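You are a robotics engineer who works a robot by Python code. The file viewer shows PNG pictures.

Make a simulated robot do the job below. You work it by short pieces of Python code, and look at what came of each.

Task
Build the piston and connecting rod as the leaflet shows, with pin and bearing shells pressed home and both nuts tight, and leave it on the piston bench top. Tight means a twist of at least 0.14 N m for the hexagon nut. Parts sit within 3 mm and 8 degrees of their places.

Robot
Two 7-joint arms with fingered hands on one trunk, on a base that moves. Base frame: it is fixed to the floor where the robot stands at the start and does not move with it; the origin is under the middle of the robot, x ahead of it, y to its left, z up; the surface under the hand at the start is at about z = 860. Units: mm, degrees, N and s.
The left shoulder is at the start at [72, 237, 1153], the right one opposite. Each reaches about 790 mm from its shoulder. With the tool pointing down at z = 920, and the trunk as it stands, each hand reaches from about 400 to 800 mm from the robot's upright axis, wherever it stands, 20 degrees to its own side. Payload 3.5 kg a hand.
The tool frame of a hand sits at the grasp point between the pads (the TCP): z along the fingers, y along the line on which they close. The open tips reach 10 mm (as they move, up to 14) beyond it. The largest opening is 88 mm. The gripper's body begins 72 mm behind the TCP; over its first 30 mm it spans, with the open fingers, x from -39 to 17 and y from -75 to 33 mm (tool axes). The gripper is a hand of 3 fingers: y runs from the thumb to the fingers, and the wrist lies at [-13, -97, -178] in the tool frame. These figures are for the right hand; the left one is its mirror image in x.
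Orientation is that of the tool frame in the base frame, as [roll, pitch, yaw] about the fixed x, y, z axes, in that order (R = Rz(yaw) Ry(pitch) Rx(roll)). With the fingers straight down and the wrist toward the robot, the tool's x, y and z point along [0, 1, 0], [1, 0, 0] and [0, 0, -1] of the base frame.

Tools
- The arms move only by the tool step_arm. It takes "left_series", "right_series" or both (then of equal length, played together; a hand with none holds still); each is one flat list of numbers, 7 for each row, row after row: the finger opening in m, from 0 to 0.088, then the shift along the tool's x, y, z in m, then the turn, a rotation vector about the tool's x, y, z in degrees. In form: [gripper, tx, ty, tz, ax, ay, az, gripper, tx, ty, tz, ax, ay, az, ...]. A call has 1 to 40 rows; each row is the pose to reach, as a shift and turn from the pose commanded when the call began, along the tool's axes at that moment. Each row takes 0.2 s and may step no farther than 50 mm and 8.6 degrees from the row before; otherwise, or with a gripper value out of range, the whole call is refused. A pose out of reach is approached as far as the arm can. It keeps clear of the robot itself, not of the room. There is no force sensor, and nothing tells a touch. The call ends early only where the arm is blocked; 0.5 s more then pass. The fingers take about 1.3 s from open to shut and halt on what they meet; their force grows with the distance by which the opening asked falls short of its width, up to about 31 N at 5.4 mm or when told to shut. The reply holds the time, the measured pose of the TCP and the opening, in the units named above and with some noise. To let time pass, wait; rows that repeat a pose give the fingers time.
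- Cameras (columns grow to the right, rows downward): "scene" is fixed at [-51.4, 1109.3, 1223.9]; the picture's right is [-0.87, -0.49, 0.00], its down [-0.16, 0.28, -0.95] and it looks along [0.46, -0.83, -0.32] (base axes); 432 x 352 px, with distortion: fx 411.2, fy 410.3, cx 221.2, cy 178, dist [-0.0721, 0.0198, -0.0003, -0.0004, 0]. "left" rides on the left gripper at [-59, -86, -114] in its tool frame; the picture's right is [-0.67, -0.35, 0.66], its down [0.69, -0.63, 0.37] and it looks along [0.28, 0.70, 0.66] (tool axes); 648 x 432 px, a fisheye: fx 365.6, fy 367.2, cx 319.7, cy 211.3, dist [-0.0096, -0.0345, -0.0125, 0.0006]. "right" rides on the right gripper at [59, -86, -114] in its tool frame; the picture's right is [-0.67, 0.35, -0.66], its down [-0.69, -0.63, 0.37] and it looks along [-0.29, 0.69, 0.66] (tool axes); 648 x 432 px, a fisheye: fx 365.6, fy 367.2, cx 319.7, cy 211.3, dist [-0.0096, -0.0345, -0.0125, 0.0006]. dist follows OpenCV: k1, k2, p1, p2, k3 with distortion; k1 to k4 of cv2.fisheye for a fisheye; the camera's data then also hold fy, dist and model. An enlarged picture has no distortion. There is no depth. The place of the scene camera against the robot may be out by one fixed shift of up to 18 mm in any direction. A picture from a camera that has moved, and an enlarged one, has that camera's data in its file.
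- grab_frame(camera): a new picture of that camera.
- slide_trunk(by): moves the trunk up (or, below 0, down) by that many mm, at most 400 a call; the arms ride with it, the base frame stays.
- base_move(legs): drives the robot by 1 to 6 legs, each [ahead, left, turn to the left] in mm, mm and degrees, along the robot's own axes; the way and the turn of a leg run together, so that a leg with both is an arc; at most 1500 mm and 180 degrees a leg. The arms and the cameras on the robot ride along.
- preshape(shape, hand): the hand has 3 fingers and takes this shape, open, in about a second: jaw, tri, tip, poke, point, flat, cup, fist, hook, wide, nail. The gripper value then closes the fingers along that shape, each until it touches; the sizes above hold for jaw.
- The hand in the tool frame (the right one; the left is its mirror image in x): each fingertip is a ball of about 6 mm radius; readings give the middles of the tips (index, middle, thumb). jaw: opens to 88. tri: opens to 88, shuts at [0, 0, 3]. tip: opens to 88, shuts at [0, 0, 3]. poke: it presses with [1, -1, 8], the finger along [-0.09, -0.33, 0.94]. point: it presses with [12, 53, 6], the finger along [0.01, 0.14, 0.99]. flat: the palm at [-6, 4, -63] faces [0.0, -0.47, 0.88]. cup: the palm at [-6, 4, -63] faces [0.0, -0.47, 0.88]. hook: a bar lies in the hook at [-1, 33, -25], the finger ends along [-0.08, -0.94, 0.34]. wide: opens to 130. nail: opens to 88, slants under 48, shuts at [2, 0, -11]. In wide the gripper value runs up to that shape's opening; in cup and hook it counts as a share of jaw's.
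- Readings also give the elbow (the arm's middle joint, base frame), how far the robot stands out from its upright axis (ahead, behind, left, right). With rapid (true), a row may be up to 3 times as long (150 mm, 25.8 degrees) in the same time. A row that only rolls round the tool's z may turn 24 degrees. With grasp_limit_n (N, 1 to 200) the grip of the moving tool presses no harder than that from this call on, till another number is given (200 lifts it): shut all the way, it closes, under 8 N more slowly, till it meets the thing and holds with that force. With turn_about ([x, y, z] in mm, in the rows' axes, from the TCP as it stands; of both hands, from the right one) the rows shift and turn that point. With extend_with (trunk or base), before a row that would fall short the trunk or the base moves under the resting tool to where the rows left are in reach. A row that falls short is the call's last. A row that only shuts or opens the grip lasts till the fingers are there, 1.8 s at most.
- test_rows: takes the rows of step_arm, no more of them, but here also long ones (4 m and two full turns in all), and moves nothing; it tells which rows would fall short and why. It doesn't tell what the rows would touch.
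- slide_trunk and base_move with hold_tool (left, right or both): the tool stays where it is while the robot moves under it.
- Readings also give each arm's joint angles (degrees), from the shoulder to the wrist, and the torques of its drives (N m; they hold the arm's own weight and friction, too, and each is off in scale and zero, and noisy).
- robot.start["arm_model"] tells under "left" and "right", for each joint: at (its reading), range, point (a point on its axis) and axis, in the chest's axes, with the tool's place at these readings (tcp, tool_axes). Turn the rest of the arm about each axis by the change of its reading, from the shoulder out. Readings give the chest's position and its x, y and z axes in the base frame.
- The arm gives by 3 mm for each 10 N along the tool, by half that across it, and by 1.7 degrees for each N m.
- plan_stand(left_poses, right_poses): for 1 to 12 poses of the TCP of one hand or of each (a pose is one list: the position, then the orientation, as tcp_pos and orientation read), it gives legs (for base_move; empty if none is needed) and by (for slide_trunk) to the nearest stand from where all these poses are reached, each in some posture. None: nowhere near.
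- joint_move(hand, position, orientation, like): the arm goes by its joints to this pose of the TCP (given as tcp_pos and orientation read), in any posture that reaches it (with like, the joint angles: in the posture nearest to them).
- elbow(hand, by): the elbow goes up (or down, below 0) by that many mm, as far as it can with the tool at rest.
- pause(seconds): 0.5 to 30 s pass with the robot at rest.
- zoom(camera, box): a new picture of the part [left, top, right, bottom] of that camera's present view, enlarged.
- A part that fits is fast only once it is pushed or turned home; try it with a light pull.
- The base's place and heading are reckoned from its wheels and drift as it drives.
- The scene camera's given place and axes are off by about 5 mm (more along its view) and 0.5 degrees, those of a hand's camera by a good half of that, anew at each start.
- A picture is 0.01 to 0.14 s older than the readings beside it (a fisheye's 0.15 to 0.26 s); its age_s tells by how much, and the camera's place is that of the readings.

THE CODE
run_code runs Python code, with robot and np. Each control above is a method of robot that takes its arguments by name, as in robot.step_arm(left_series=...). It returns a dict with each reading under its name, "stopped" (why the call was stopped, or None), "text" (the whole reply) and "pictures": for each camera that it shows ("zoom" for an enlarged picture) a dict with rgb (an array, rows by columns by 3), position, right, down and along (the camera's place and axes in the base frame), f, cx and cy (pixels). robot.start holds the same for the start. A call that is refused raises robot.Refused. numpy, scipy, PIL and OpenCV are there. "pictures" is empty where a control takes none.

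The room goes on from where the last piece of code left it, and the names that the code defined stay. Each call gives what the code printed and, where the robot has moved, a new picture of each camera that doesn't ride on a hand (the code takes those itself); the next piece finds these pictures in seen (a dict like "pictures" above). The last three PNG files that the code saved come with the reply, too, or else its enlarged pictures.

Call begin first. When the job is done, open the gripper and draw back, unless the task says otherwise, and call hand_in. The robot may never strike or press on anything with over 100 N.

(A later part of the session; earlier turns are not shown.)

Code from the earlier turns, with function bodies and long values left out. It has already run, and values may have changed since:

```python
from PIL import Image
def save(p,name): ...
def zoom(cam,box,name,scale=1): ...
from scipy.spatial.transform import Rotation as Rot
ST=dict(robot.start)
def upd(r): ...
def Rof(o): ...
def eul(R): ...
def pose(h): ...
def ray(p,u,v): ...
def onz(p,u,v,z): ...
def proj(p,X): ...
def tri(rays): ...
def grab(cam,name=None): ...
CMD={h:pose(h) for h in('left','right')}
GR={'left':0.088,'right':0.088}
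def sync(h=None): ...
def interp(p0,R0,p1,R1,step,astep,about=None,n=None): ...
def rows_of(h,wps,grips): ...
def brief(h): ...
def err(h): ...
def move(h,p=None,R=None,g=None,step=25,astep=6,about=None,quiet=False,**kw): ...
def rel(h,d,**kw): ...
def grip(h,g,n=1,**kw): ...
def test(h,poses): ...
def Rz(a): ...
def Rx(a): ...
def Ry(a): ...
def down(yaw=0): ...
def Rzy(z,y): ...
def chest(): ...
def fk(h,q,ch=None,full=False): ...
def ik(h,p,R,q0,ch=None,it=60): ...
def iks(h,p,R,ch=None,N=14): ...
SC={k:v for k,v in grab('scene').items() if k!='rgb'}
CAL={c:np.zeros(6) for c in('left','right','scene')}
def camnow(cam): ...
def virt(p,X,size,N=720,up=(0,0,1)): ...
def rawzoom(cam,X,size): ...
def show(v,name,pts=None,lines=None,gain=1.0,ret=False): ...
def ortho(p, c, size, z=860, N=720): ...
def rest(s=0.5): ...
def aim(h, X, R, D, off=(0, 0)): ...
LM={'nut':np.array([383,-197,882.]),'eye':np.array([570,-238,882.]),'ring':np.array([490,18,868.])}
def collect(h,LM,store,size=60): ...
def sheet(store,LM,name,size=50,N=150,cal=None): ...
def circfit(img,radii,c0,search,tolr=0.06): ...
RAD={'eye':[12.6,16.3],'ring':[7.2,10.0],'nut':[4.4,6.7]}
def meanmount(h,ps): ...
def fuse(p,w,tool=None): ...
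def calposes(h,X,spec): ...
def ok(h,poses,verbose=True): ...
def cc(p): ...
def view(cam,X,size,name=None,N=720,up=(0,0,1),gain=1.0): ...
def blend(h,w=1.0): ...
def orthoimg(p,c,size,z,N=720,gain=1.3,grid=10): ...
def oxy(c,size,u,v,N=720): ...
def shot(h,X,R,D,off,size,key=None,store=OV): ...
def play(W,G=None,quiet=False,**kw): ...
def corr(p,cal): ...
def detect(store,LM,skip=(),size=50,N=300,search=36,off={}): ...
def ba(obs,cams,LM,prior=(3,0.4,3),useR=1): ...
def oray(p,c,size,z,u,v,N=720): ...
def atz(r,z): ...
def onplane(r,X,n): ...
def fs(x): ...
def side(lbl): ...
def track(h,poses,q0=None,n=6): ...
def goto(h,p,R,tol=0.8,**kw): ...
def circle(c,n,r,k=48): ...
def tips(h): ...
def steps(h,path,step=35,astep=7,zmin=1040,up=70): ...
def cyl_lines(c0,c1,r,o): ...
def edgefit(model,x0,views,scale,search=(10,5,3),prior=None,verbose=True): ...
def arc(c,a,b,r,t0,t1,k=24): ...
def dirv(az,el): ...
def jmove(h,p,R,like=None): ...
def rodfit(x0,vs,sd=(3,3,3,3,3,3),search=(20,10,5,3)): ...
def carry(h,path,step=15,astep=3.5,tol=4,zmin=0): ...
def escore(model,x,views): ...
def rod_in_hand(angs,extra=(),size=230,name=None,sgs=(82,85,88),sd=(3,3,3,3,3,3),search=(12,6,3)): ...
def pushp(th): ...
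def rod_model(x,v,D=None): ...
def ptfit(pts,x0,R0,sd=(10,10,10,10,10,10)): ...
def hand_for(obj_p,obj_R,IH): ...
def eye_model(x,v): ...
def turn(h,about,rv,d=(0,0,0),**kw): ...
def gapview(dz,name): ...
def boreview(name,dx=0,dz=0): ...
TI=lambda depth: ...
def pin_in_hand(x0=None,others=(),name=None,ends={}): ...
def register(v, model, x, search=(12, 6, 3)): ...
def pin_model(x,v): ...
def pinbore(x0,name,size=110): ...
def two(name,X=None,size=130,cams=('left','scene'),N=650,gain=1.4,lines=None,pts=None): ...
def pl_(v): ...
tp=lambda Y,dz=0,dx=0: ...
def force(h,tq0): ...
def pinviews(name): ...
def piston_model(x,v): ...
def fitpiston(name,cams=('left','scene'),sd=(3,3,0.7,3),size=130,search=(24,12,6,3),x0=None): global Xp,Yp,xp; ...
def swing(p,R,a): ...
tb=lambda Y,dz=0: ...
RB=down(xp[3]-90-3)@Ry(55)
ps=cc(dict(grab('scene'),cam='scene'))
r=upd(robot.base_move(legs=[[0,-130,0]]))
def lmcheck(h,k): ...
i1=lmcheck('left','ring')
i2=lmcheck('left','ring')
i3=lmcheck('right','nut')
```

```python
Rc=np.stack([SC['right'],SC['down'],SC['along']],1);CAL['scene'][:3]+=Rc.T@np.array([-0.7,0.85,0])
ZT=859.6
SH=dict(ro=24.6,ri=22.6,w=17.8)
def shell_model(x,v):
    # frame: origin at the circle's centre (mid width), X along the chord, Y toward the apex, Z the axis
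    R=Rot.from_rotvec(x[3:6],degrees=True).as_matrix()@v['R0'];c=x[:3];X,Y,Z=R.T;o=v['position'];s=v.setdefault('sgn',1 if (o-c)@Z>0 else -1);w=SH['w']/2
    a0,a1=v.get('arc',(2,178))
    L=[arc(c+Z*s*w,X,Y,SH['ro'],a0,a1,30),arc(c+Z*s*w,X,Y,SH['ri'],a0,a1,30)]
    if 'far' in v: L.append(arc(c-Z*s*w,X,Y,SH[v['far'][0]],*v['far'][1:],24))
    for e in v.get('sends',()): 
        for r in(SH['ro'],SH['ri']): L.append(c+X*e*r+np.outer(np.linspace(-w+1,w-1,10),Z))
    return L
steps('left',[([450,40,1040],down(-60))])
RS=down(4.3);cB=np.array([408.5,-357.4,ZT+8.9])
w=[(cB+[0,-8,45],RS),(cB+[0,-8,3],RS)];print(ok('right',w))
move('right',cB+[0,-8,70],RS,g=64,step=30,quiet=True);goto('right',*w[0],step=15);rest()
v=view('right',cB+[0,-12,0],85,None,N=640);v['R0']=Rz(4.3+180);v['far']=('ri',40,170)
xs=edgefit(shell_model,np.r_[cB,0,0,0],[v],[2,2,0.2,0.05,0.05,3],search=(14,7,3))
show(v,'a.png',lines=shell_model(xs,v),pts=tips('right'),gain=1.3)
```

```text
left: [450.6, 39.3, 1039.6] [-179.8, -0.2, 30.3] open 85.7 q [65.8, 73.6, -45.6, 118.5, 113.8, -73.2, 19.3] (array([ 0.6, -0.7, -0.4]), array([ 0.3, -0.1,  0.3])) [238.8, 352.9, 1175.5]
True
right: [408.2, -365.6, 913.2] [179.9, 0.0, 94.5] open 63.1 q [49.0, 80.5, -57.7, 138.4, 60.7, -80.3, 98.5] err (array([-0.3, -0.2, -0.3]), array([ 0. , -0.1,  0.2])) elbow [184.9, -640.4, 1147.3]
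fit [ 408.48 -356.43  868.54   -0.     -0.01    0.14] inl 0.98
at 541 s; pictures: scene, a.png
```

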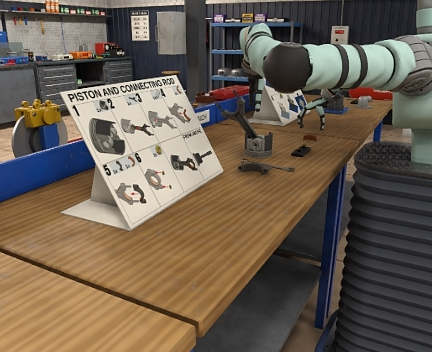

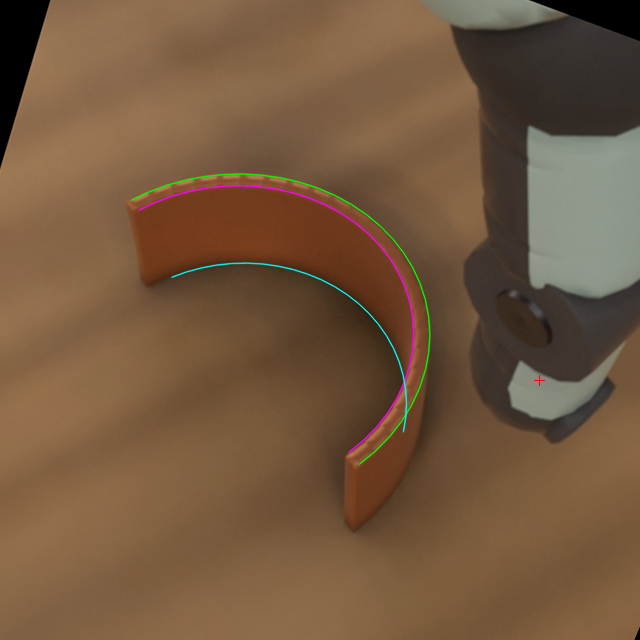

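```python
cB=xs[:3].copy();RS=down(4.4);TS=cB+RS@[-8.3,0,-3.2]
move('right',TS+[0,0,12],RS,step=10,quiet=True);move('right',TS,RS,step=4,quiet=True);rest();print(err('right'))
grip('right',54,quiet=True,grasp_limit_n=5);grip('right',43,quiet=True);rest(1);print(ST['right_opening'],ST['right_fingertips'])
rel('right',[0,0,10],step=2.5);rest(1)
def shellfit(c,R0,cams,name,size=85,opts={},sd=(2,2,2,5,5,5),grid=None):
    vs=[]
    for cam in cams:
        v=view(cam,c+R0[:,1]*10,size,None,N=600);v['R0']=R0;v.update(opts.get(cam,{}));vs.append(v)
    starts=[np.r_[c,0,0,0]]
    if grid is not None:
        starts=[np.r_[c+R0[:,1]*5-Rot.from_rotvec(R0[:,0]*a,degrees=True).apply(R0[:,1]*5)+R0[:,2]*dz,R0[:,0]*a] for a in grid for dz in(-2,0,2)]
        starts=sorted(starts,key=lambda y:-escore(shell_model,y,vs))[:4]
    res=[edgefit(shell_model,y,vs,sd,search=(16,8,4,3),verbose=False) for y in starts];x=max(res,key=lambda y:escore(shell_model,y,vs))
    R=Rot.from_rotvec(x[3:],degrees=True).as_matrix()@R0;print('shell',x[:3],'rot about own axes',R0.T@x[3:],'score',round(escore(shell_model,x,vs),2))
    Image.fromarray(np.hstack([show(v,None,gain=1.4,ret=True,lines=shell_model(x,v)) for v in vs])).save(name);return x[:3],R,vs
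c,Rs,vs=shellfit(cB+[0,0,10],Rz(184.4),('right',),'a.png',opts={'right':dict(far=('ri',90,170))},grid=range(-30,11,5))
print(ST['right_opening'],ST['right_fingertips'])
```

```text
(array([-0.3,  0.3,  0.9]), array([ 0. , -0.1,  0.1]))
43.5 [[4.9, 28.0, 3.4], [-9.0, 26.8, 3.0], [0.4, -28.9, 2.4]]
right: [408.6, -364.6, 881.8] [179.9, 0.0, 94.5] open 43.7 q [44.9, 77.3, -59.2, 135.8, 54.0, -78.7, 98.2] err (array([-0.5,  0.1,  0.1]), array([ 0. , -0.1,  0.1]))
shell [ 407.03 -354.78  879.65] rot about own axes [-5.18 -0.81  0.35] score 2.56
42.5 [[5.0, 27.1, 4.5], [-9.0, 26.8, 3.0], [0.4, -28.9, 2.4]]
at 548 s; pictures: scene, a.png
```

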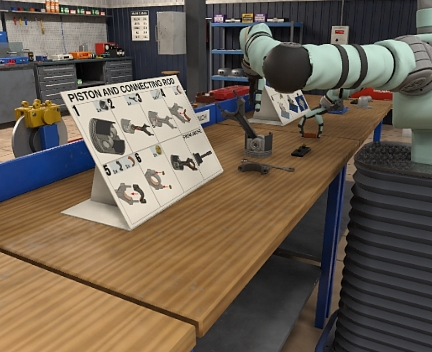

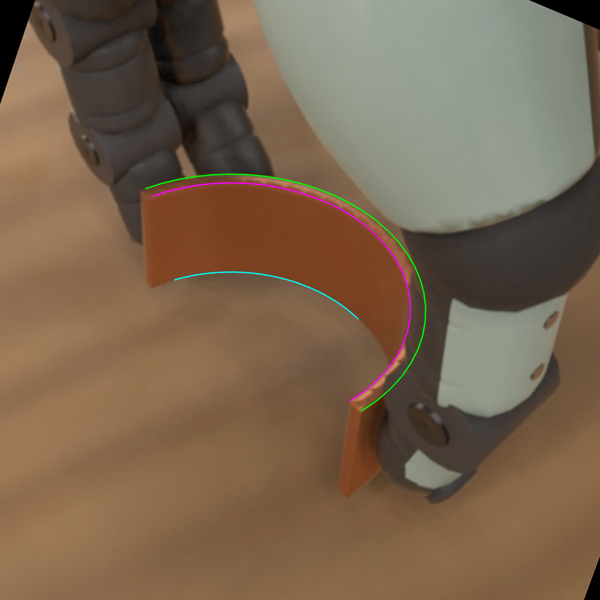

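```python
def both(PL_,PR_,gl=None,gr=None,step=30,astep=7,**kw):
    def n_(h,P): return len(interp(*CMD[h],np.array(P[0],float),P[1],step,astep))
    n=max(n_('left',PL_),n_('right',PR_))
    W={h:interp(*CMD[h],np.array(P[0],float),P[1],step,astep,n=n) for h,P in(('left',PL_),('right',PR_))}
    G={'left':[GR['left'] if gl is None else gl/1000]*n,'right':[GR['right'] if gr is None else gr/1000]*n}
    return play(W,G,**kw)
t,R=pose('right');SIH=(R.T@(c-t),R.T@Rs)
HP=np.array([505,-245,985.]);RHh=down(8)@Ry(88);RKk=down(8-90)
pr_=[([450,-320,940],down(6)@Ry(45)),(HP,RHh)];pl2=[([470,-100,1090],down(-70)),(HP+[0,3,55],RKk)]
print(ok('right',pr_),ok('left',pl2))
r=both(pl2[0],pr_[0],gl=36);print(ST['left_elbow'],ST['right_elbow'])
if not r['stopped'] and abs(ST['right_opening']-42.5)<2.5:
    both(pl2[1],pr_[1]);rest();print(ST['left_elbow'],ST['right_elbow'],ST['right_fingertips'])
    t,R=pose('right')
    c,Rs,vs=shellfit(t+R@SIH[0],R@SIH[1],('right','left'),'a.png',grid=range(-15,31,5))
```

```text
True True
left: [470.3, -101.1, 1089.5] [179.9, 0.1, 20.1] open 36.2 q [85.2, 50.2, -53.1, 104.1, 115.9, -81.5, 25.2] err (array([ 0.3, -1.1, -0.5]), array([-0.1,  0.1,  0.1]))
right: [449.9, -320.6, 940.8] [-179.7, -45.0, 95.9] open 43.1 q [43.0, 84.1, -55.6, 120.7, 83.9, -19.9, 61.7] err (array([-0.1, -0.6,  0.8]), array([-0. ,  0.2,  0.1]))
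[333.1, 248.3, 1188.4] [164.4, -650.0, 1150.1]
left: [504.9, -244.1, 1039.7] [179.9, -0.1, 8.2] open 36.2 q [89.1, 21.7, -56.8, 74.0, 111.5, -79.2, 6.9] err (array([-0.1, -2.1, -0.3]), array([-0.1, -0.1,  0.2]))
right: [504.3, -246.1, 984.7] [176.5, -88.2, 101.7] open 42.5 q [27.7, 48.6, -28.4, 98.2, 143.2, -32.9, 15.0] err (array([-0.7, -1.1, -0.3]), array([ 0.2, -0.1,  0.2]))
[364.8, 103.2, 1158.2] [177.2, -573.2, 985.8] [[4.9, 27.0, 3.7], [-9.5, 27.3, 3.5], [0.4, -28.9, 3.3]]
shell [ 503.39 -244.16  995.21] rot about own axes [-0.38  0.75  1.4 ] score 2.45
at 553 s; pictures: scene, a.png
```

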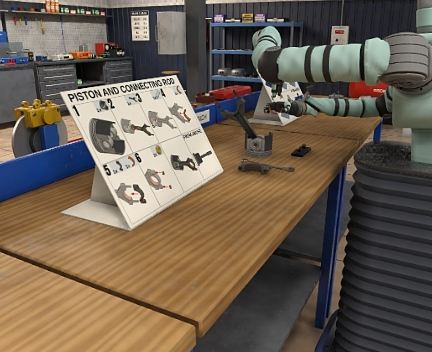

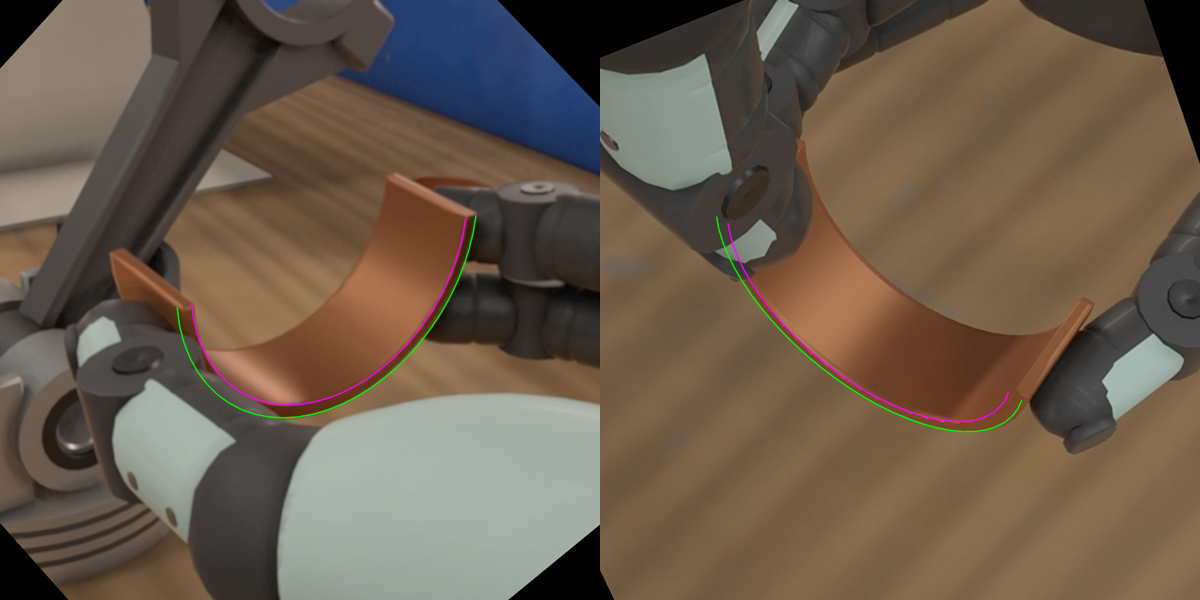

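```python
print(Rs)
Zs=Rs[:,2]*np.sign(Rs[:,2]@[0,-1,0])
RKk=Rzy(Rs[:,1],Zs);print(eul(RKk))
TK=c+Rs[:,1]*23.1-RKk@[1.5,0,3.0]
blend('left',0.6)
move('left',TK-RKk[:,2]*25,RKk,g=30,step=20,quiet=True);move('left',TK,RKk,step=8,quiet=True);rest()
def tipcheck(name):
    global c,Rs
    c,Rs,vs=shellfit(c,Rs,('right','left'),name,size=75,opts={'right':dict(far=('ri',100,175))},sd=(1.5,1.5,1.5,2,2,2))
    T=tips('left');print('tips in shell frame',np.round((T-c)@Rs,1),'radius',np.round(np.linalg.norm(((T-c)@Rs)[:,:2],axis=1),1))
    Image.fromarray(np.hstack([show(v,None,gain=1.4,ret=True,lines=shell_model(np.r_[c,0,0,0],dict(v,R0=Rs))+[(circle(t_,v['along'],6),2) for t_ in T]) for v in vs])).save(name)
tipcheck('a.png');print(err('left'),ST['left_fingertips'],ST['right_opening'])
```

```text
[[-0.99  0.02  0.14]
 [-0.14  0.07 -0.99]
 [-0.03 -1.   -0.07]]
[-176.22   -1.72    8.17]
shell [ 504.8  -242.74  995.07] rot about own axes [-0.92 -0.76  0.2 ] score 1.72
tips in shell frame [[  7.3  22.7  22.4]
 [ -6.2  22.1  21.9]
 [  1.3  22.7 -20.7]] radius [23.8 22.9 22.7]
(array([1. , 0.4, 0.3]), array([-0.2, -0.2,  0. ])) [[-4.9, 21.2, 3.5], [8.6, 20.5, 2.9], [0.6, -22.0, 2.7]] 42.0
at 556 s; pictures: scene, a.png
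```

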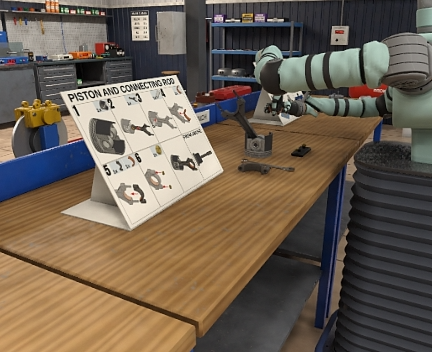

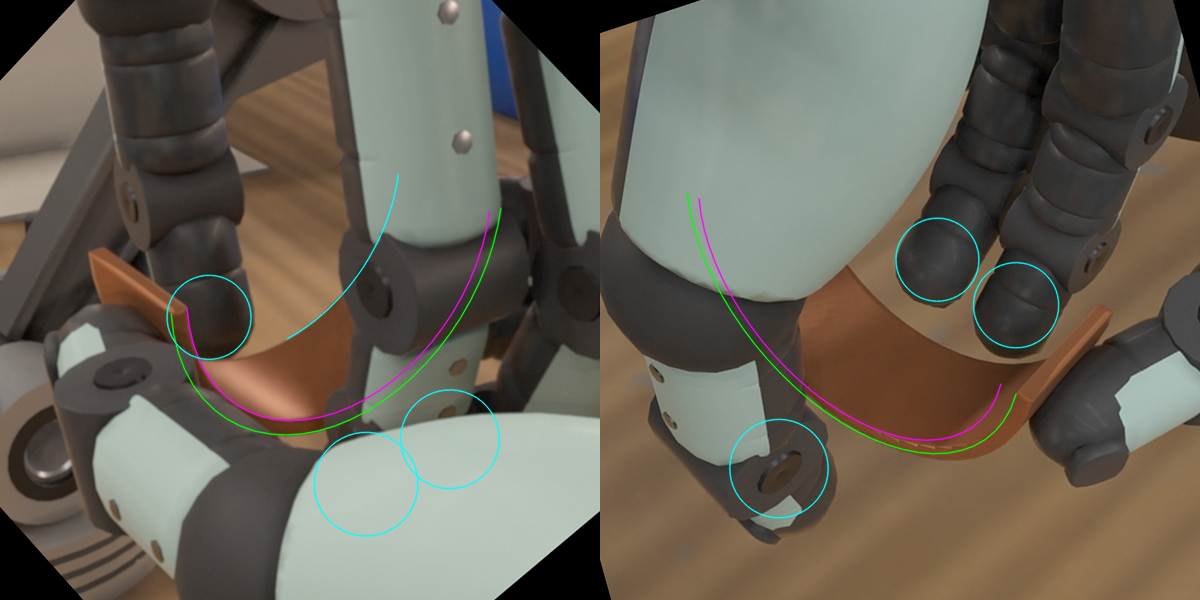

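```python
grip('left',22,quiet=True,grasp_limit_n=4);grip('left',10,quiet=True);rest(0.8);print(ST['left_opening'],ST['left_fingertips'])
tipcheck('a.png')
```

```text
14.2 [[-5.9, 13.6, 2.9], [8.5, 13.7, 2.3], [0.3, -12.7, 2.5]]
shell [ 505.01 -243.66  994.35] rot about own axes [-0.92  0.4   0.17] score 1.51
tips in shell frame [[  8.   20.9  13.8]
 [ -6.4  20.4  14. ]
 [  1.6  21.5 -12.5]] radius [22.4 21.4 21.6]
at 559 s; pictures: scene, a.png
```

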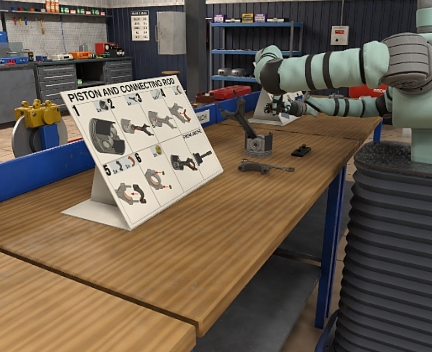

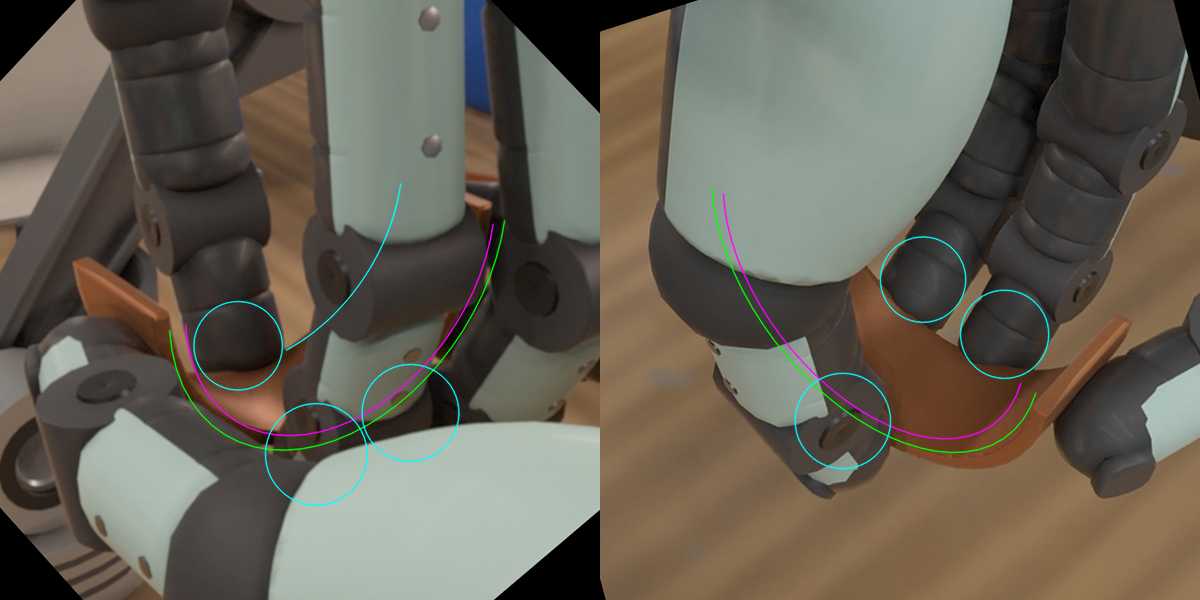

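```python
grip('left',24,quiet=True);rest(0.5)
rel('left',RKk[:,2]*2.2,step=1.1,quiet=True);rest(0.5)
grip('left',10,quiet=True);rest(0.8);print(ST['left_opening'],ST['left_fingertips'],ST['right_opening'])
T=tips('left')
vs=[view(cam,c+Rs[:,1]*18,60,None,N=600) for cam in('right','left')]
Image.fromarray(np.hstack([show(v,None,gain=1.6,ret=True,pts=T) for v in vs])).save('a.png')
```

```text
10.0 [[-5.2, 11.4, 2.9], [9.4, 10.7, 3.0], [-0.3, -11.4, 1.8]] 43.2
at 564 s; pictures: scene, a.png
```

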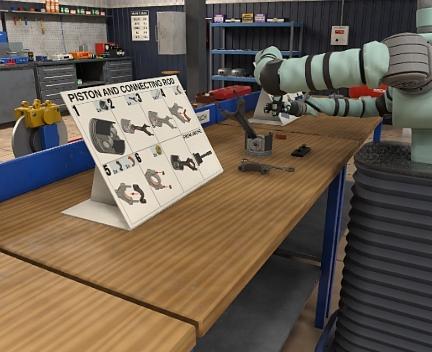

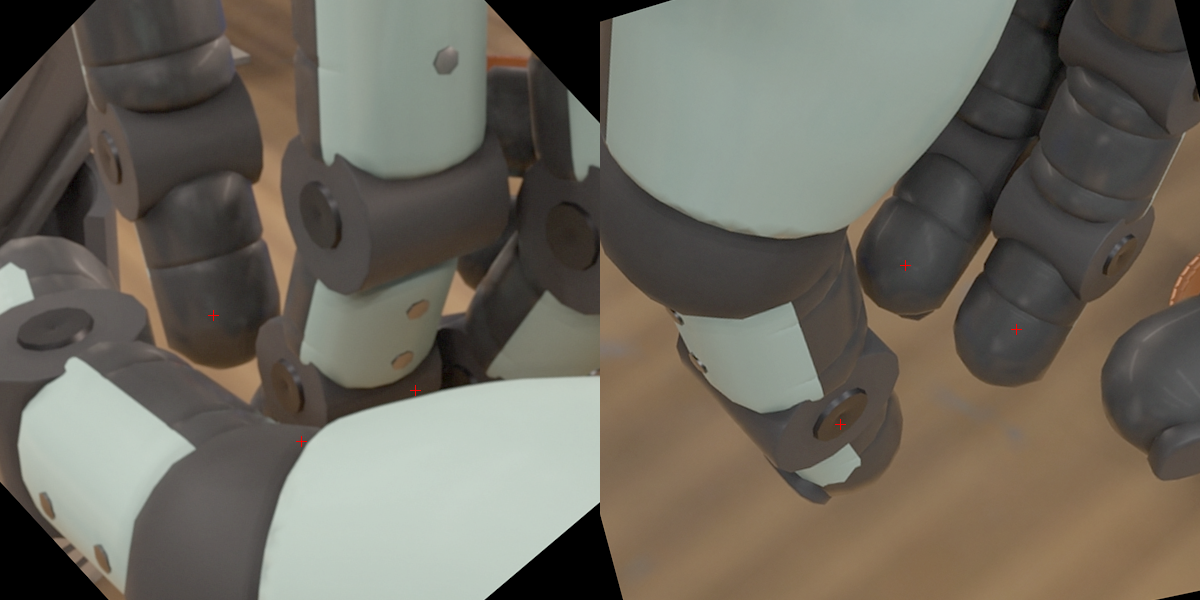

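```python
grip('right',60,quiet=True,grasp_limit_n=200)
both(([480,-80,1100],down(-60)),([490,-330,1010],down(5)@Ry(30)),gl=40)
rest(1)
ps=cc(dict(grab('scene'),cam='scene'));X=onz(ps,280,137,868);print(X)
vs=two('a.png',X=X,size=130,cams=('scene','right'),N=550)
```

```text
left: [479.8, -78.0, 1100.2] [-179.9, 0.0, 30.1] open 40.0 q [85.9, 54.3, -53.3, 106.4, 112.8, -81.8, 34.9] err (array([-0.2,  2. ,  0.2]), array([0.1, 0.1, 0.1]))
right: [489.2, -331.0, 1009.7] [179.7, -30.2, 95.2] open 58.4 q [70.9, 86.7, -68.6, 120.2, 87.3, -39.5, 74.4] err (array([-0.8, -1. , -0.3]), array([ 0.2, -0.2,  0. ]))
[ 514.31 -325.6   868.  ]
at 569 s; pictures: scene, a.png
```

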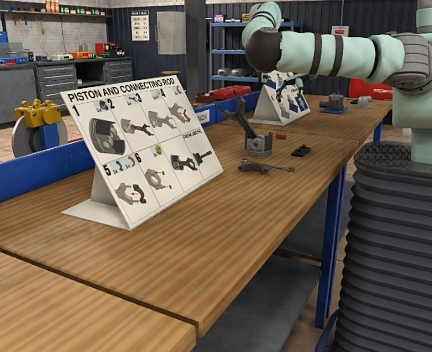

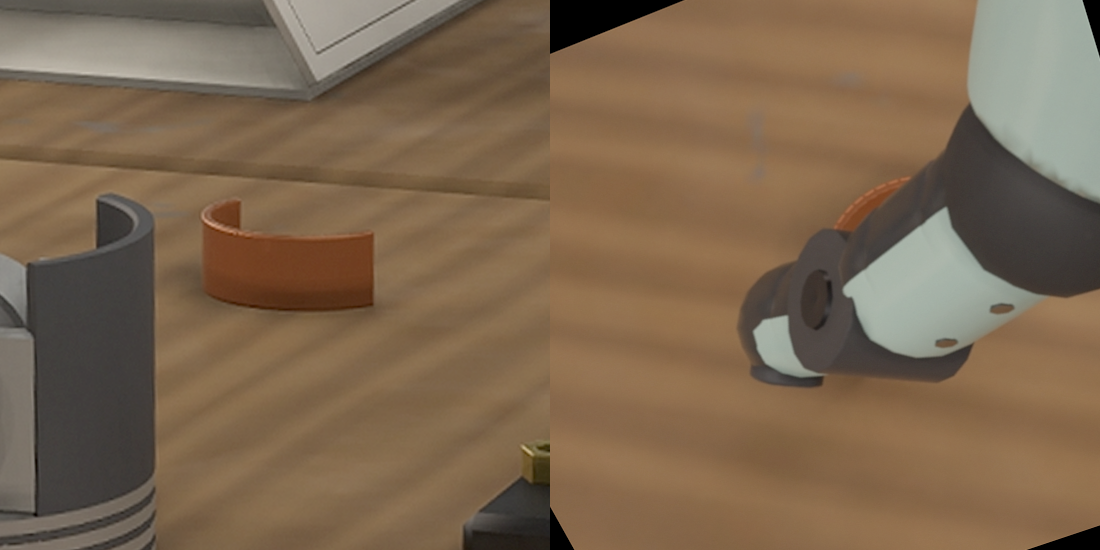

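```python
vsn=vs[0];e1=onz(vsn,240,201,ZT+17.8);e2=onz(vsn,373,233,ZT+17.8);print(e1,e2,np.linalg.norm(e1-e2))
cB=(e1+e2)/2-[0,0,8.9];d=e1-e2;az=np.degrees(np.arctan2(d[1],d[0]));print(cB,az)
w=[(cB+[0,0,110],down(70)),(cB+[0,0,60],down(az+180)),(cB+[0,0,3],down(az+180))]
print(ok('right',w));track('right',w)
```

```text
[ 535.95 -358.14  877.4 ] [ 493.67 -336.78  877.4 ] 47.37310101753164
[ 514.81 -347.46  868.5 ] -26.80044670337698
True
   right [ 515. -347.  978.] [ 56.  63. -39.  95. 122. -82. -11.] 0.0 elbow [ 252. -593. 1112.] wrist [ 494. -443. 1156.]
   right [ 515. -347.  928.] [  77.   43.  -65.   55.  162. -137.  -72.] 0.049 elbow [ 340. -482. 1133.] wrist [ 607. -380. 1107.]
   right [ 515. -347.  872.] [  72.   38.  -61.   49.  154. -134.  -78.] 0.001 elbow [ 337. -466. 1096.] wrist [ 607. -380. 1049.]
at 569 s; pictures: scene
```

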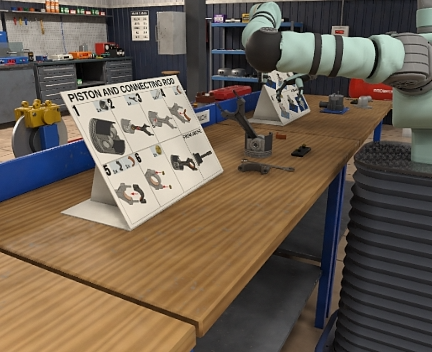

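```python
print('neighbour leaflet corner',onz(vsn,312,98,ZT),'seam',onz(vsn,275,178,ZT))
steps('right',[(cB+[0,20,110],down(40))],step=30,astep=8);rest()
v=view('right',cB+[6,12,0],85,None,N=640);v['R0']=Rz(az)
xs=edgefit(shell_model,np.r_[cB,0,0,0],[v],[3,3,0.2,0.05,0.05,5],search=(30,14,7,3))
show(v,'a.png',lines=shell_model(xs,v),gain=1.3)
```

```text
neighbour leaflet corner [ 595.78 -562.6   859.6 ] seam [ 567.58 -462.49  859.6 ]
right: [514.6, -326.9, 978.8] [180.0, 0.1, 129.9] open 58.4 q [76.5, 75.2, -71.0, 110.5, 95.3, -53.8, 31.2] (array([-0.2,  0.6,  0.3]), array([-0.1, -0.1, -0.1])) [247.3, -603.3, 1196.5]
fit [ 515.57 -349.31  868.54   -0.     -0.     -1.47] inl 1.0
at 571 s; pictures: scene, a.png
```

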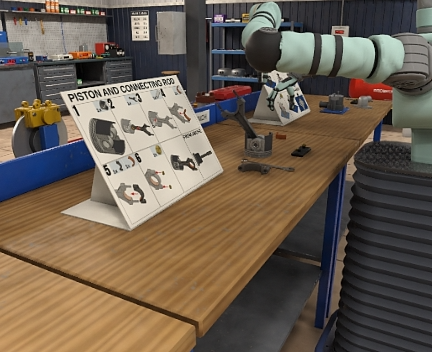

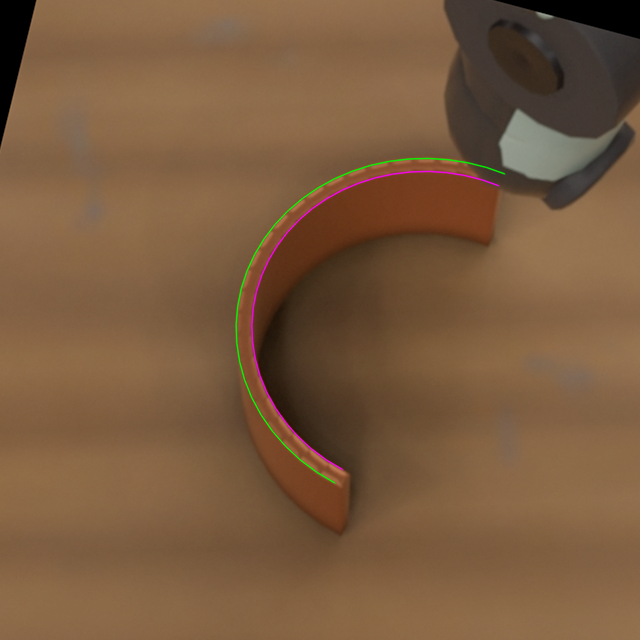

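```python
e1=onz(v,498,187,ZT+17.8);e2=onz(v,346,478,ZT+17.8);print(e1,e2,np.linalg.norm(e1-e2),(e1+e2)/2,xs[:3])
d=e1-e2 if (e1-e2)[0]>0 else e2-e1;az=np.degrees(np.arctan2(d[1],d[0]));print(az)
cB=np.r_[(xs[:2]+(e1+e2)[:2]/2)/2,ZT+8.9]
Rb=down(az+180);RS=Rb@Rz(4.9);TS=cB+Rb@[-6.5,0,-3.2]
w=[(cB+[0,0,80],down(95)),(TS+[0,0,45],RS),(TS,RS)]
if ok('right',w):
    steps('right',w[:2],step=25,astep=8);grip('right',62,quiet=True);rest();blend('right',0.6)
    move('right',TS+[0,0,22],RS,step=10,quiet=True);rest()
    v=view('right',cB+[6,12,0],85,None,N=640);v['R0']=Rz(az)
    xs=edgefit(shell_model,np.r_[cB,0,0,0],[v],[3,3,0.2,0.05,0.05,.1],search=(14,7,3))
    show(v,'a.png',lines=shell_model(xs,v),gain=1.3,pts=tips('right'));print(err('right'),np.round((tips('right')-xs[:3])@Rz(az),1))
```

```text
[ 535.6  -359.24  877.4 ] [ 494.92 -338.33  877.4 ] 45.742148429227775 [ 515.26 -348.79  877.4 ] [ 515.57 -349.31  868.54]
-27.20259792251588
right: [514.3, -348.2, 949.7] [179.9, 0.0, -175.0] open 58.4 q [69.0, 63.5, -60.6, 82.9, 143.3, -84.0, -44.6] (array([-1.1,  0.8,  1.2]), array([0.1, 0. , 0. ])) [277.2, -574.9, 1148.5]
right: [518.7, -344.8, 917.1] [180.0, 0.4, -122.0] open 58.4 q [76.7, 44.0, -66.5, 55.9, 161.3, -129.2, -73.1] (array([ 0.3, -1.5,  0.4]), array([ 0.3, -0.2,  0.1])) [339.0, -487.6, 1130.9]
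fit [ 516.35 -348.71  868.52    0.      0.      0.  ] inl 0.92
(array([0. , 1.1, 0.2]), array([-0.2,  0. ,  0.2])) [[-38.8   4.3  22.5]
 [-37.1  18.8  21.9]
 [ 37.1   3.4  23.5]]
at 578 s; pictures: scene, a.png
```

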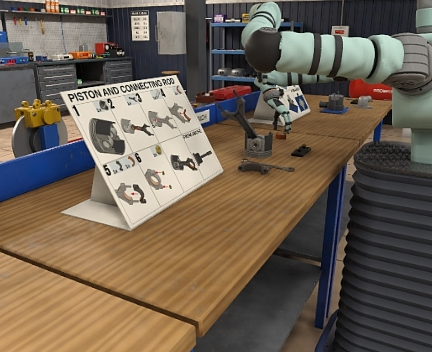

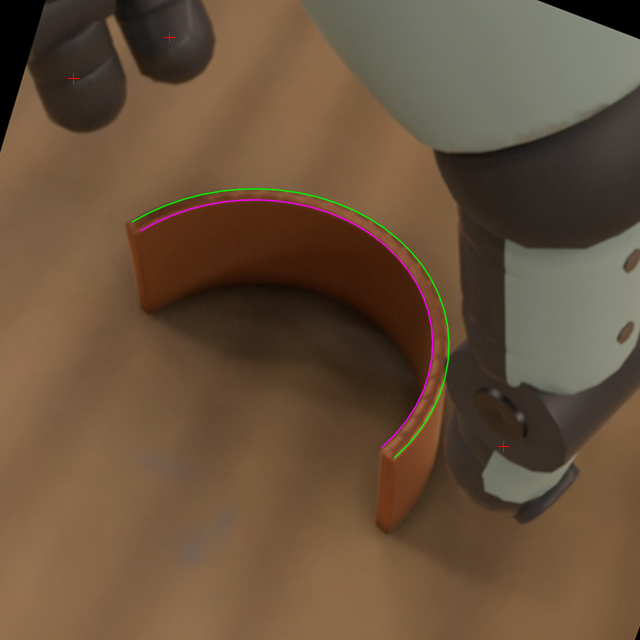

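```python
cB=xs[:3].copy()
move('right',CMD['right'][0]-[0,0,22.3],RS,step=5,quiet=True);rest()
grip('right',52,quiet=True,grasp_limit_n=7);grip('right',39,quiet=True);rest(0.8);print(ST['right_opening'],ST['right_fingertips'])
rel('right',[0,0,10],step=3,quiet=True);rest(0.5)
c,Rs,vs=shellfit(cB+[0,0,10],Rz(az),('right',),'a.png',opts={'right':dict(far=('ri',10,80),sends=(1,))},grid=range(-15,11,5),sd=(1.5,1.5,1,5,1,2))
t,R=pose('right');SIH=(R.T@(c-t),R.T@Rs);print(np.round((tips('right')-c)@Rs,1))
HP=np.array([505,-255,975.]);RHh=down(8)@Ry(88)@Rz(4.9)
pr_=[([515,-335,905],down(90)),([505,-310,925],down(30)@Ry(25)),([505,-280,955],down(12)@Ry(60)),(HP,RHh)]
print(ok('right',pr_))
```

```text
41.6 [[6.6, 28.3, 2.8], [-9.8, 24.8, 2.4], [0.2, -27.5, 1.9]]
shell [ 518.34 -359.44  888.83] rot about own axes [-1.2   0.83 -3.51] score 1.85
[[-36.5   9.1 -11.1]
 [-32.6  25.4 -10.3]
 [ 19.5  14.2  -9.2]]
True
at 584 s; pictures: scene, a.png
```

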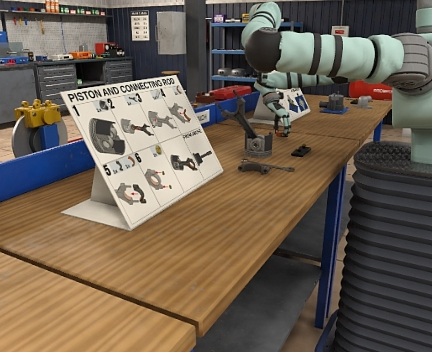

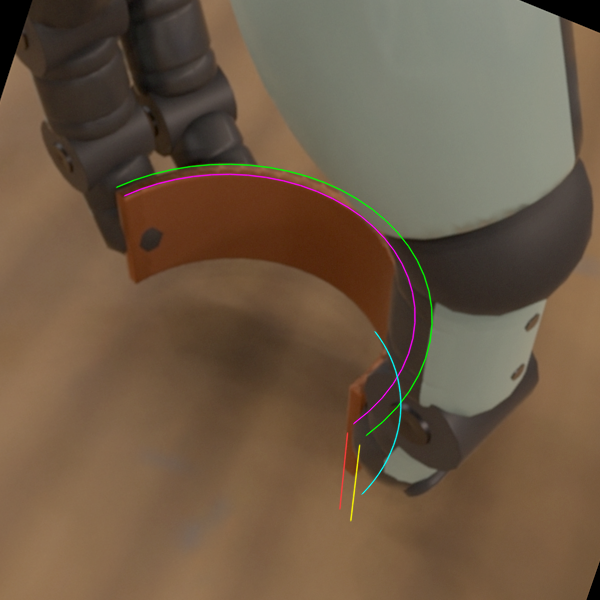

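```python
grip('right',39,quiet=True,grasp_limit_n=5)
carry('right',pr_[:2],step=30,astep=8,tol=3.5)
RKk=down(8-90)
r=both(([480,-150,1070],down(-75)),pr_[2],gl=32)
both((HP+[0,3,50],RKk),pr_[3]);rest();print(ST['right_fingertips'],ST['right_elbow'])
t,R=pose('right')
vs=two('a.png',X=t+[0,3,-5],size=85,cams=('right','left'),N=640)
```

```text
right: [513.3, -334.5, 905.3] [-179.8, -0.1, -179.8] open 42.0 q [65.6, 61.4, -62.2, 84.4, 135.6, -74.7, -43.4] (array([-1.7,  0.5,  0.3]), array([-0.2,  0.1,  0.2])) [280.9, -570.9, 1129.3]
right: [503.5, -309.7, 925.0] [179.9, -25.2, 120.1] open 42.0 q [68.4, 72.9, -74.0, 102.3, 113.9, -37.3, 20.7] (array([-1.5,  0.3,  0. ]), array([0.2, 0. , 0.1])) [244.9, -605.8, 1167.4]
left: [480.8, -148.0, 1070.6] [-179.8, 0.2, 14.9] open 32.3 q [85.7, 40.6, -54.5, 96.2, 113.9, -81.4, 20.1] err (array([0.8, 2. , 0.6]), array([ 0.1,  0.2, -0.1]))
right: [503.7, -279.2, 955.4] [-179.4, -59.8, 101.5] open 42.1 q [49.2, 70.6, -57.2, 102.3, 138.8, -24.3, 13.7] err (array([-1.3,  0.8,  0.4]), array([-0.3,  0.3,  0. ]))
left: [505.1, -250.7, 1024.7] [-179.9, 0.1, 8.1] open 32.3 q [87.9, 20.0, -56.9, 72.9, 109.7, -78.6, 6.4] err (array([ 0.1,  1.3, -0.3]), array([0.1, 0.1, 0.1]))
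right: [504.8, -256.1, 974.5] [-110.5, -84.7, 28.5] open 42.1 q [28.7, 52.0, -31.6, 98.3, 144.6, -31.6, 18.2] err (array([-0.2, -1.1, -0.5]), array([0.1, 0.1, 0.1]))
[[5.0, 27.5, 4.6], [-8.9, 25.4, 2.1], [-0.5, -27.6, 2.8]] [178.5, -583.5, 998.6]
at 593 s; pictures: scene, a.png
```

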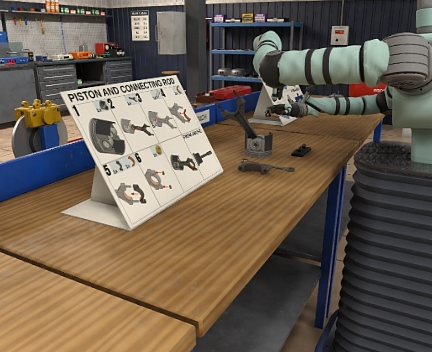

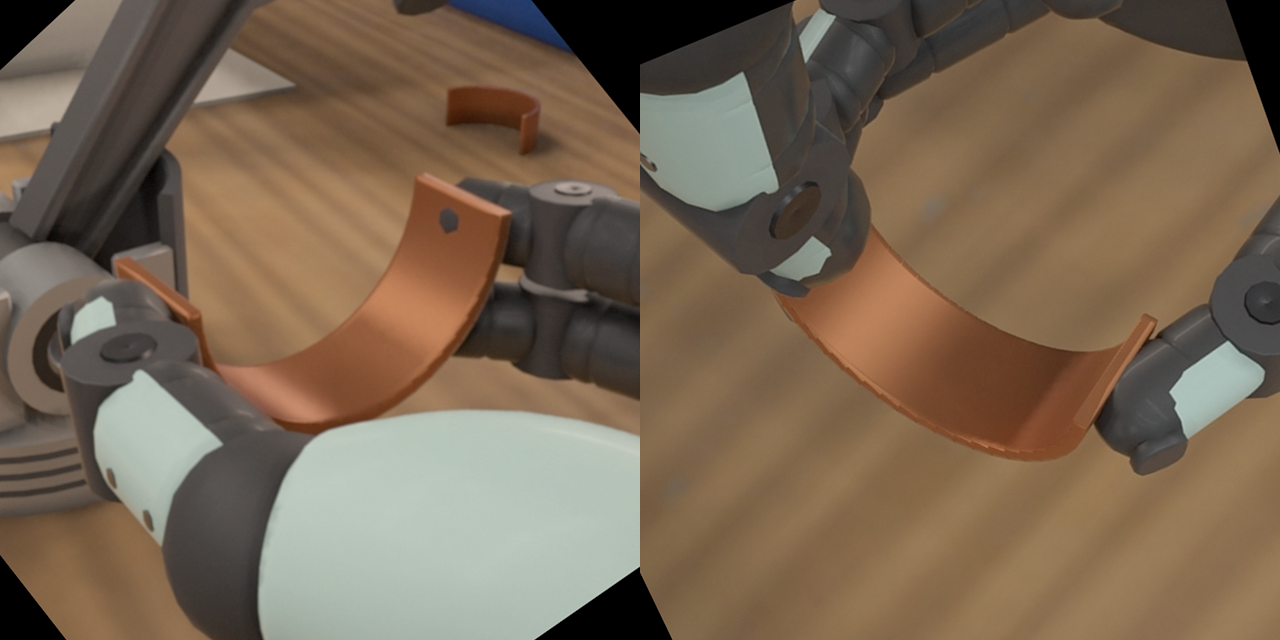

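```python
vr,vl=vs;R0=Rz(8)@np.array([[-1,0,0],[0,0,-1],[0,-1,0.]]).T;w_=8.9
x=ptfit([(vr,(502,217),(-22.6,0,w_)),(vr,(417,179),(-22.6,0,-w_)),(vr,(191,321),(24.6,0,w_)),(vr,(116,263),(24.6,0,-w_)),(vl,(504,316),(22.6,0,w_)),(vl,(436,424),(22.6,0,-w_))],np.r_[t+[0,3,6],0,0,0],R0)
def shell_model2(x,v):
    R=Rot.from_rotvec(x[3:6],degrees=True).as_matrix()@v['R0'];c=x[:3]+(x[6:9] if v['cam']=='right' and len(x)>6 else 0);X,Y,Z=R.T;w=SH['w']/2;L=[]
    for r,s,a0,a1 in v['arcs']: L.append(arc(c+Z*s*w,X,Y,SH[r],a0,a1,max(6,int(abs(a1-a0)/4))))
    for e,r in v.get('elines',()): L.append(c+X*e*SH[r]+np.outer(np.linspace(-w+1,w-1,10),Z))
    return L
vr.update(R0=R0,arcs=[('ri',-1,75,178),('ro',1,100,178),('ri',1,70,178)],elines=[(-1,'ri'),(1,'ro'),(1,'ri')])
vl.update(R0=R0,arcs=[('ri',1,25,135),('ro',-1,15,140)],elines=[(1,'ri'),(1,'ro')])
x=edgefit(shell_model2,np.r_[x,0,0,0],[vr,vl],[1.5,1.5,1.5,3,3,3,1,1,1],search=(14,8,4,3))
c=x[:3];Rs=Rot.from_rotvec(x[3:6],degrees=True).as_matrix()@R0;print(Rs,'H tips',np.round((tips('right')-c-x[6:9])@Rs,1))
Image.fromarray(np.hstack([show(v,None,gain=1.4,ret=True,lines=shell_model2(x,v))[130:520] for v in(vr,vl)])).save('a.png')
```

```text
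ptfit [ 505.14 -252.36  980.58   -0.31   -1.75   -0.47] [0.44 0.22 0.9  0.49 0.54 1.19]
fit [ 504.61 -251.7   981.16    0.91   -0.41    0.87    0.56   -0.92   -0.08] inl 0.95
[[-0.99  0.01  0.15]
 [-0.15  0.02 -0.99]
 [-0.01 -1.   -0.01]] H tips [[-27.    4.6  -0.9]
 [-23.5  18.1   2.2]
 [ 28.4   4.7   0.1]]
at 593 s; pictures: a.png
```

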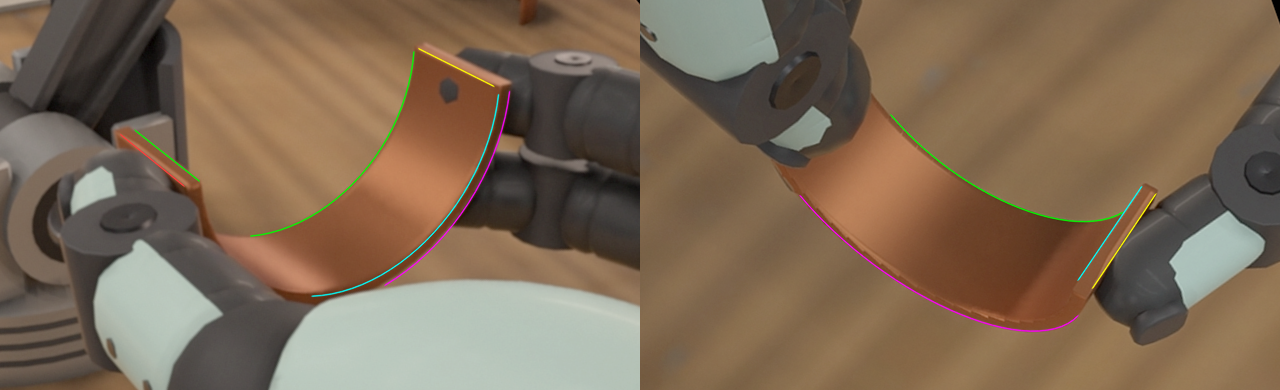

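```python
RKk=Rzy(Rs[:,1],Rs[:,2]);TK=c+Rs[:,1]*23.4-RKk@[1.5,0,3.0]
blend('left',0.7)
move('left',TK-RKk[:,2]*25,RKk,g=28,step=20,quiet=True);move('left',TK,RKk,step=8,quiet=True);grip('left',21,quiet=True,grasp_limit_n=3);rest()
def tipcheck(name,sd=(1,1,1,1.5,1.5,1.5,1,1,1)):
    global c,Rs
    vr=view('right',c+Rs[:,1]*12,70,None,N=640);vl=view('left',c+Rs[:,1]*14,70,None,N=640)
    vr.update(R0=Rs,arcs=[('ri',-1,75,105),('ri',1,72,90)],elines=[(1,'ro'),(1,'ri')])
    vl.update(R0=Rs,arcs=[('ri',1,25,50),('ri',1,105,125),('ro',-1,15,65)],elines=[(1,'ri'),(1,'ro')])
    x=edgefit(shell_model2,np.r_[c,0,0,0,0.5,-0.9,0],[vr,vl],sd,search=(14,8,4,3))
    T=tips('left');R=Rot.from_rotvec(x[3:6],degrees=True).as_matrix()@Rs
    print('tips in shell frame',np.round((T-x[:3])@R,1),'radius',np.round(np.linalg.norm(((T-x[:3])@R)[:,:2],axis=1),1),ST['left_opening'],ST['right_opening'])
    Image.fromarray(np.hstack([show(v,None,gain=1.5,ret=True,lines=[(L,0) for L in shell_model2(x,v)]+[(circle(t_,v['along'],6),2) for t_ in T]) for v in(vr,vl)])).save(name);return x
x=tipcheck('a.png');print(err('left'))
```

```text
fit [ 505.03 -251.26  981.62   -0.21    0.37   -0.49    0.23   -0.87    0.25] inl 0.99
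tips in shell frame [[  6.   24.   16.2]
 [ -8.9  24.2  16.2]
 [  0.6  23.5 -17.5]] radius [24.8 25.7 23.5] 20.7 42.0
(array([0.9, 0.8, 0.1]), array([ 0.2,  0.1, -0.3]))
at 597 s; pictures: scene, a.png
```

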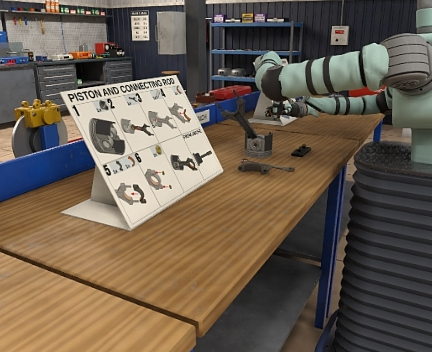

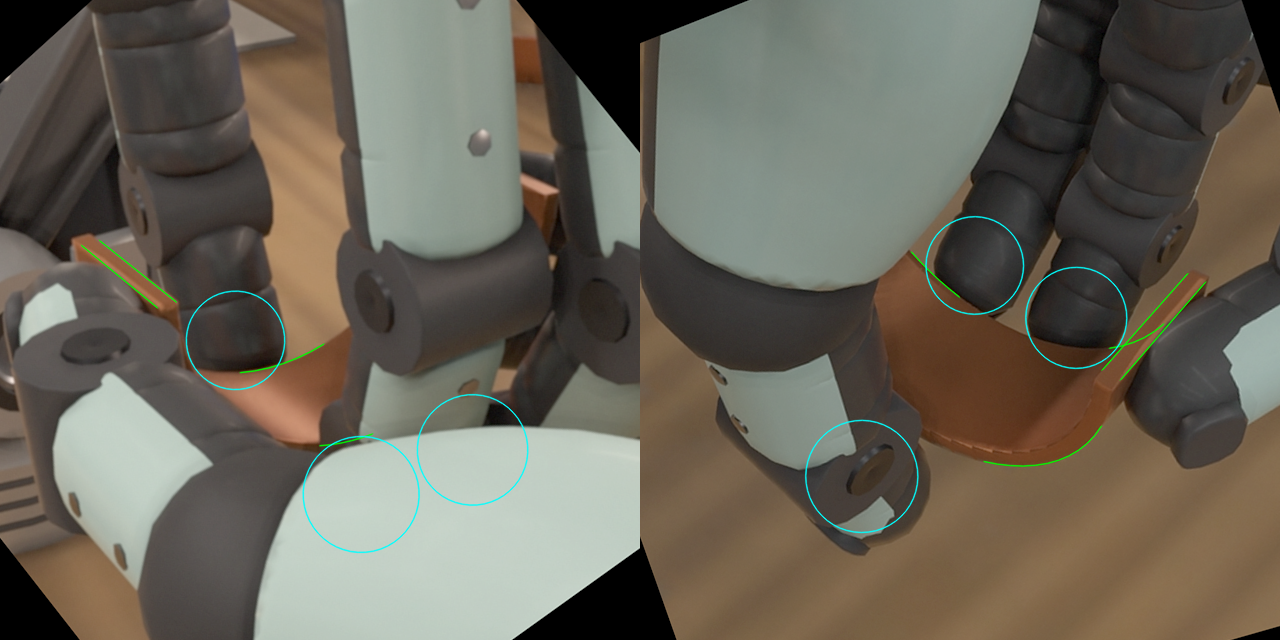

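```python
rel('left',-RKk[:,2]*0.7,quiet=True)
grip('left',9,quiet=True);rest(0.5);print(ST['left_fingertips'])
x=tipcheck('a.png')
```

```text
[[-4.7, 13.3, 3.3], [9.2, 13.6, 2.5], [0.2, -12.7, 2.3]]
fit [ 505.19 -251.48  981.67   -0.99    0.63   -0.27   -1.32   -1.05   -0.09] inl 0.94
tips in shell frame [[  5.5  24.9  12.5]
 [ -8.4  23.9  12.8]
 [  0.6  23.3 -13.5]] radius [25.5 25.3 23.3] 13.7 41.1
at 599 s; pictures: scene, a.png
```

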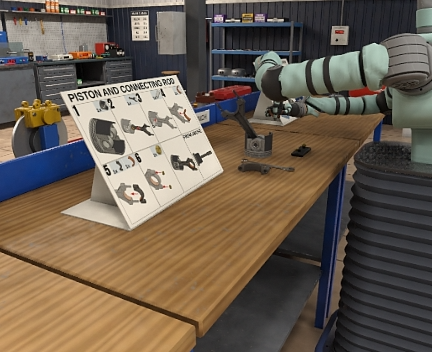

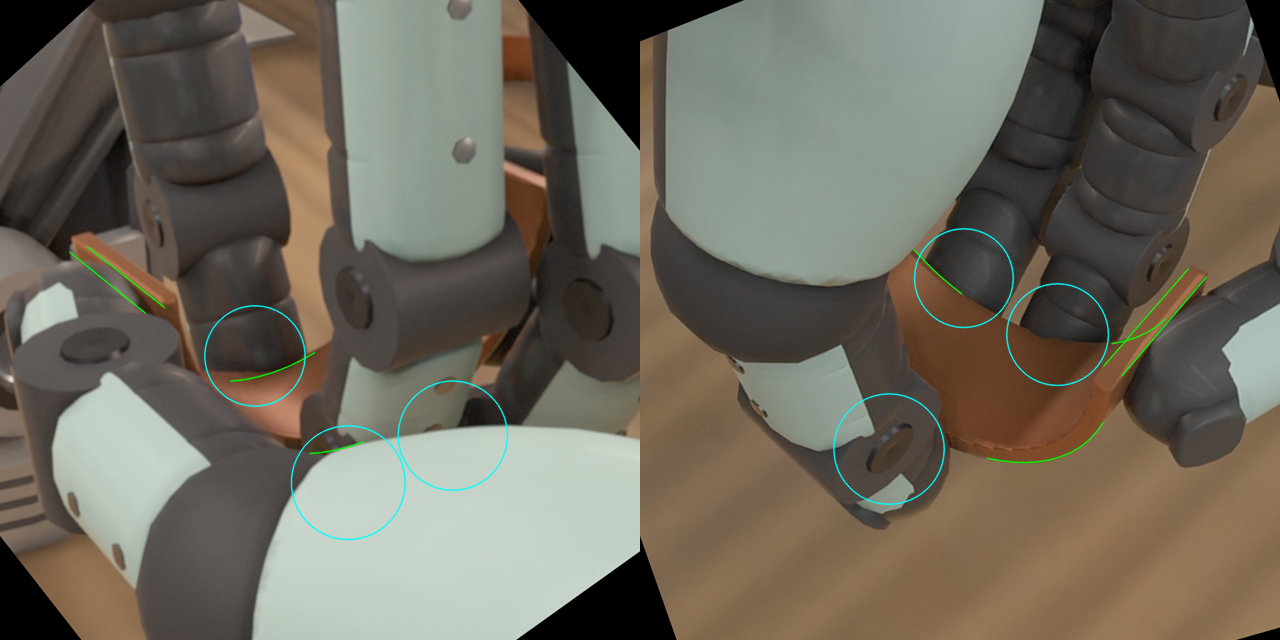

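```python
grip('right',60,quiet=True,grasp_limit_n=200)
t,R=pose('left');SIH=(R.T@(x[:3]-t),R.T@Rot.from_rotvec(x[3:6],degrees=True).as_matrix()@Rs)
def shell_in_left(name=None,extra=None):
    global SIH
    t,R=pose('left');c=t+R@SIH[0];Rs=R@SIH[1]
    vl=view('left',c+Rs[:,1]*14,70,None,N=560);vl.update(R0=Rs,arcs=[('ri',1,5,55),('ri',1,105,125),('ro',-1,5,65)],elines=[(1,'ri'),(1,'ro')]);vs=[vl]
    if extra:
        vr=view('right',c+Rs[:,1]*12,80,None,N=560);vr.update(R0=Rs,**extra);vs.append(vr)
    x=edgefit(shell_model2,np.r_[c,0,0,0,0,0,0],vs,[.7,.7,.7,3,3,3,1,1,1],search=(14,8,4,3),verbose=False)
    R2=Rot.from_rotvec(x[3:6],degrees=True).as_matrix()@Rs;SIH=(R.T@(x[:3]-t),R.T@R2)
    print('shell in tool',SIH[0],'apex dir',SIH[1][:,1],'axis',SIH[1][:,2],'open',ST['left_opening'],ST['left_fingertips'],'t',ST['t'])
    im=np.hstack([show(v,None,gain=1.5,ret=True,lines=[(L,0) for L in shell_model2(x,v)]) for v in vs])
    if name: Image.fromarray(im).save(name)
    return im
rest(0.5);i1=shell_in_left()
rel('right',[10,-75,10],step=25,quiet=True)
rel('left',[0,0,-50],step=15,quiet=True);rest(2);i2=shell_in_left()
Image.fromarray(np.hstack([i1,i2])).save('a.png')
```

```text
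shell in tool [  2.31   0.28 -20.84] apex dir [-0.03 -0.04  1.  ] axis [0.05 1.   0.04] open 9.2 [[-5.2, 10.3, 2.9], [8.7, 10.3, 3.7], [0.1, -11.2, 2.4]] t 600.9
shell in tool [  3.87  -1.6  -20.75] apex dir [ 0.19 -0.03  0.98] axis [0.07 1.   0.02] open 9.1 [[-5.2, 10.3, 2.9], [8.7, 10.3, 3.7], [0.1, -11.2, 2.4]] t 605.3
at 605 s; pictures: scene, a.png
```

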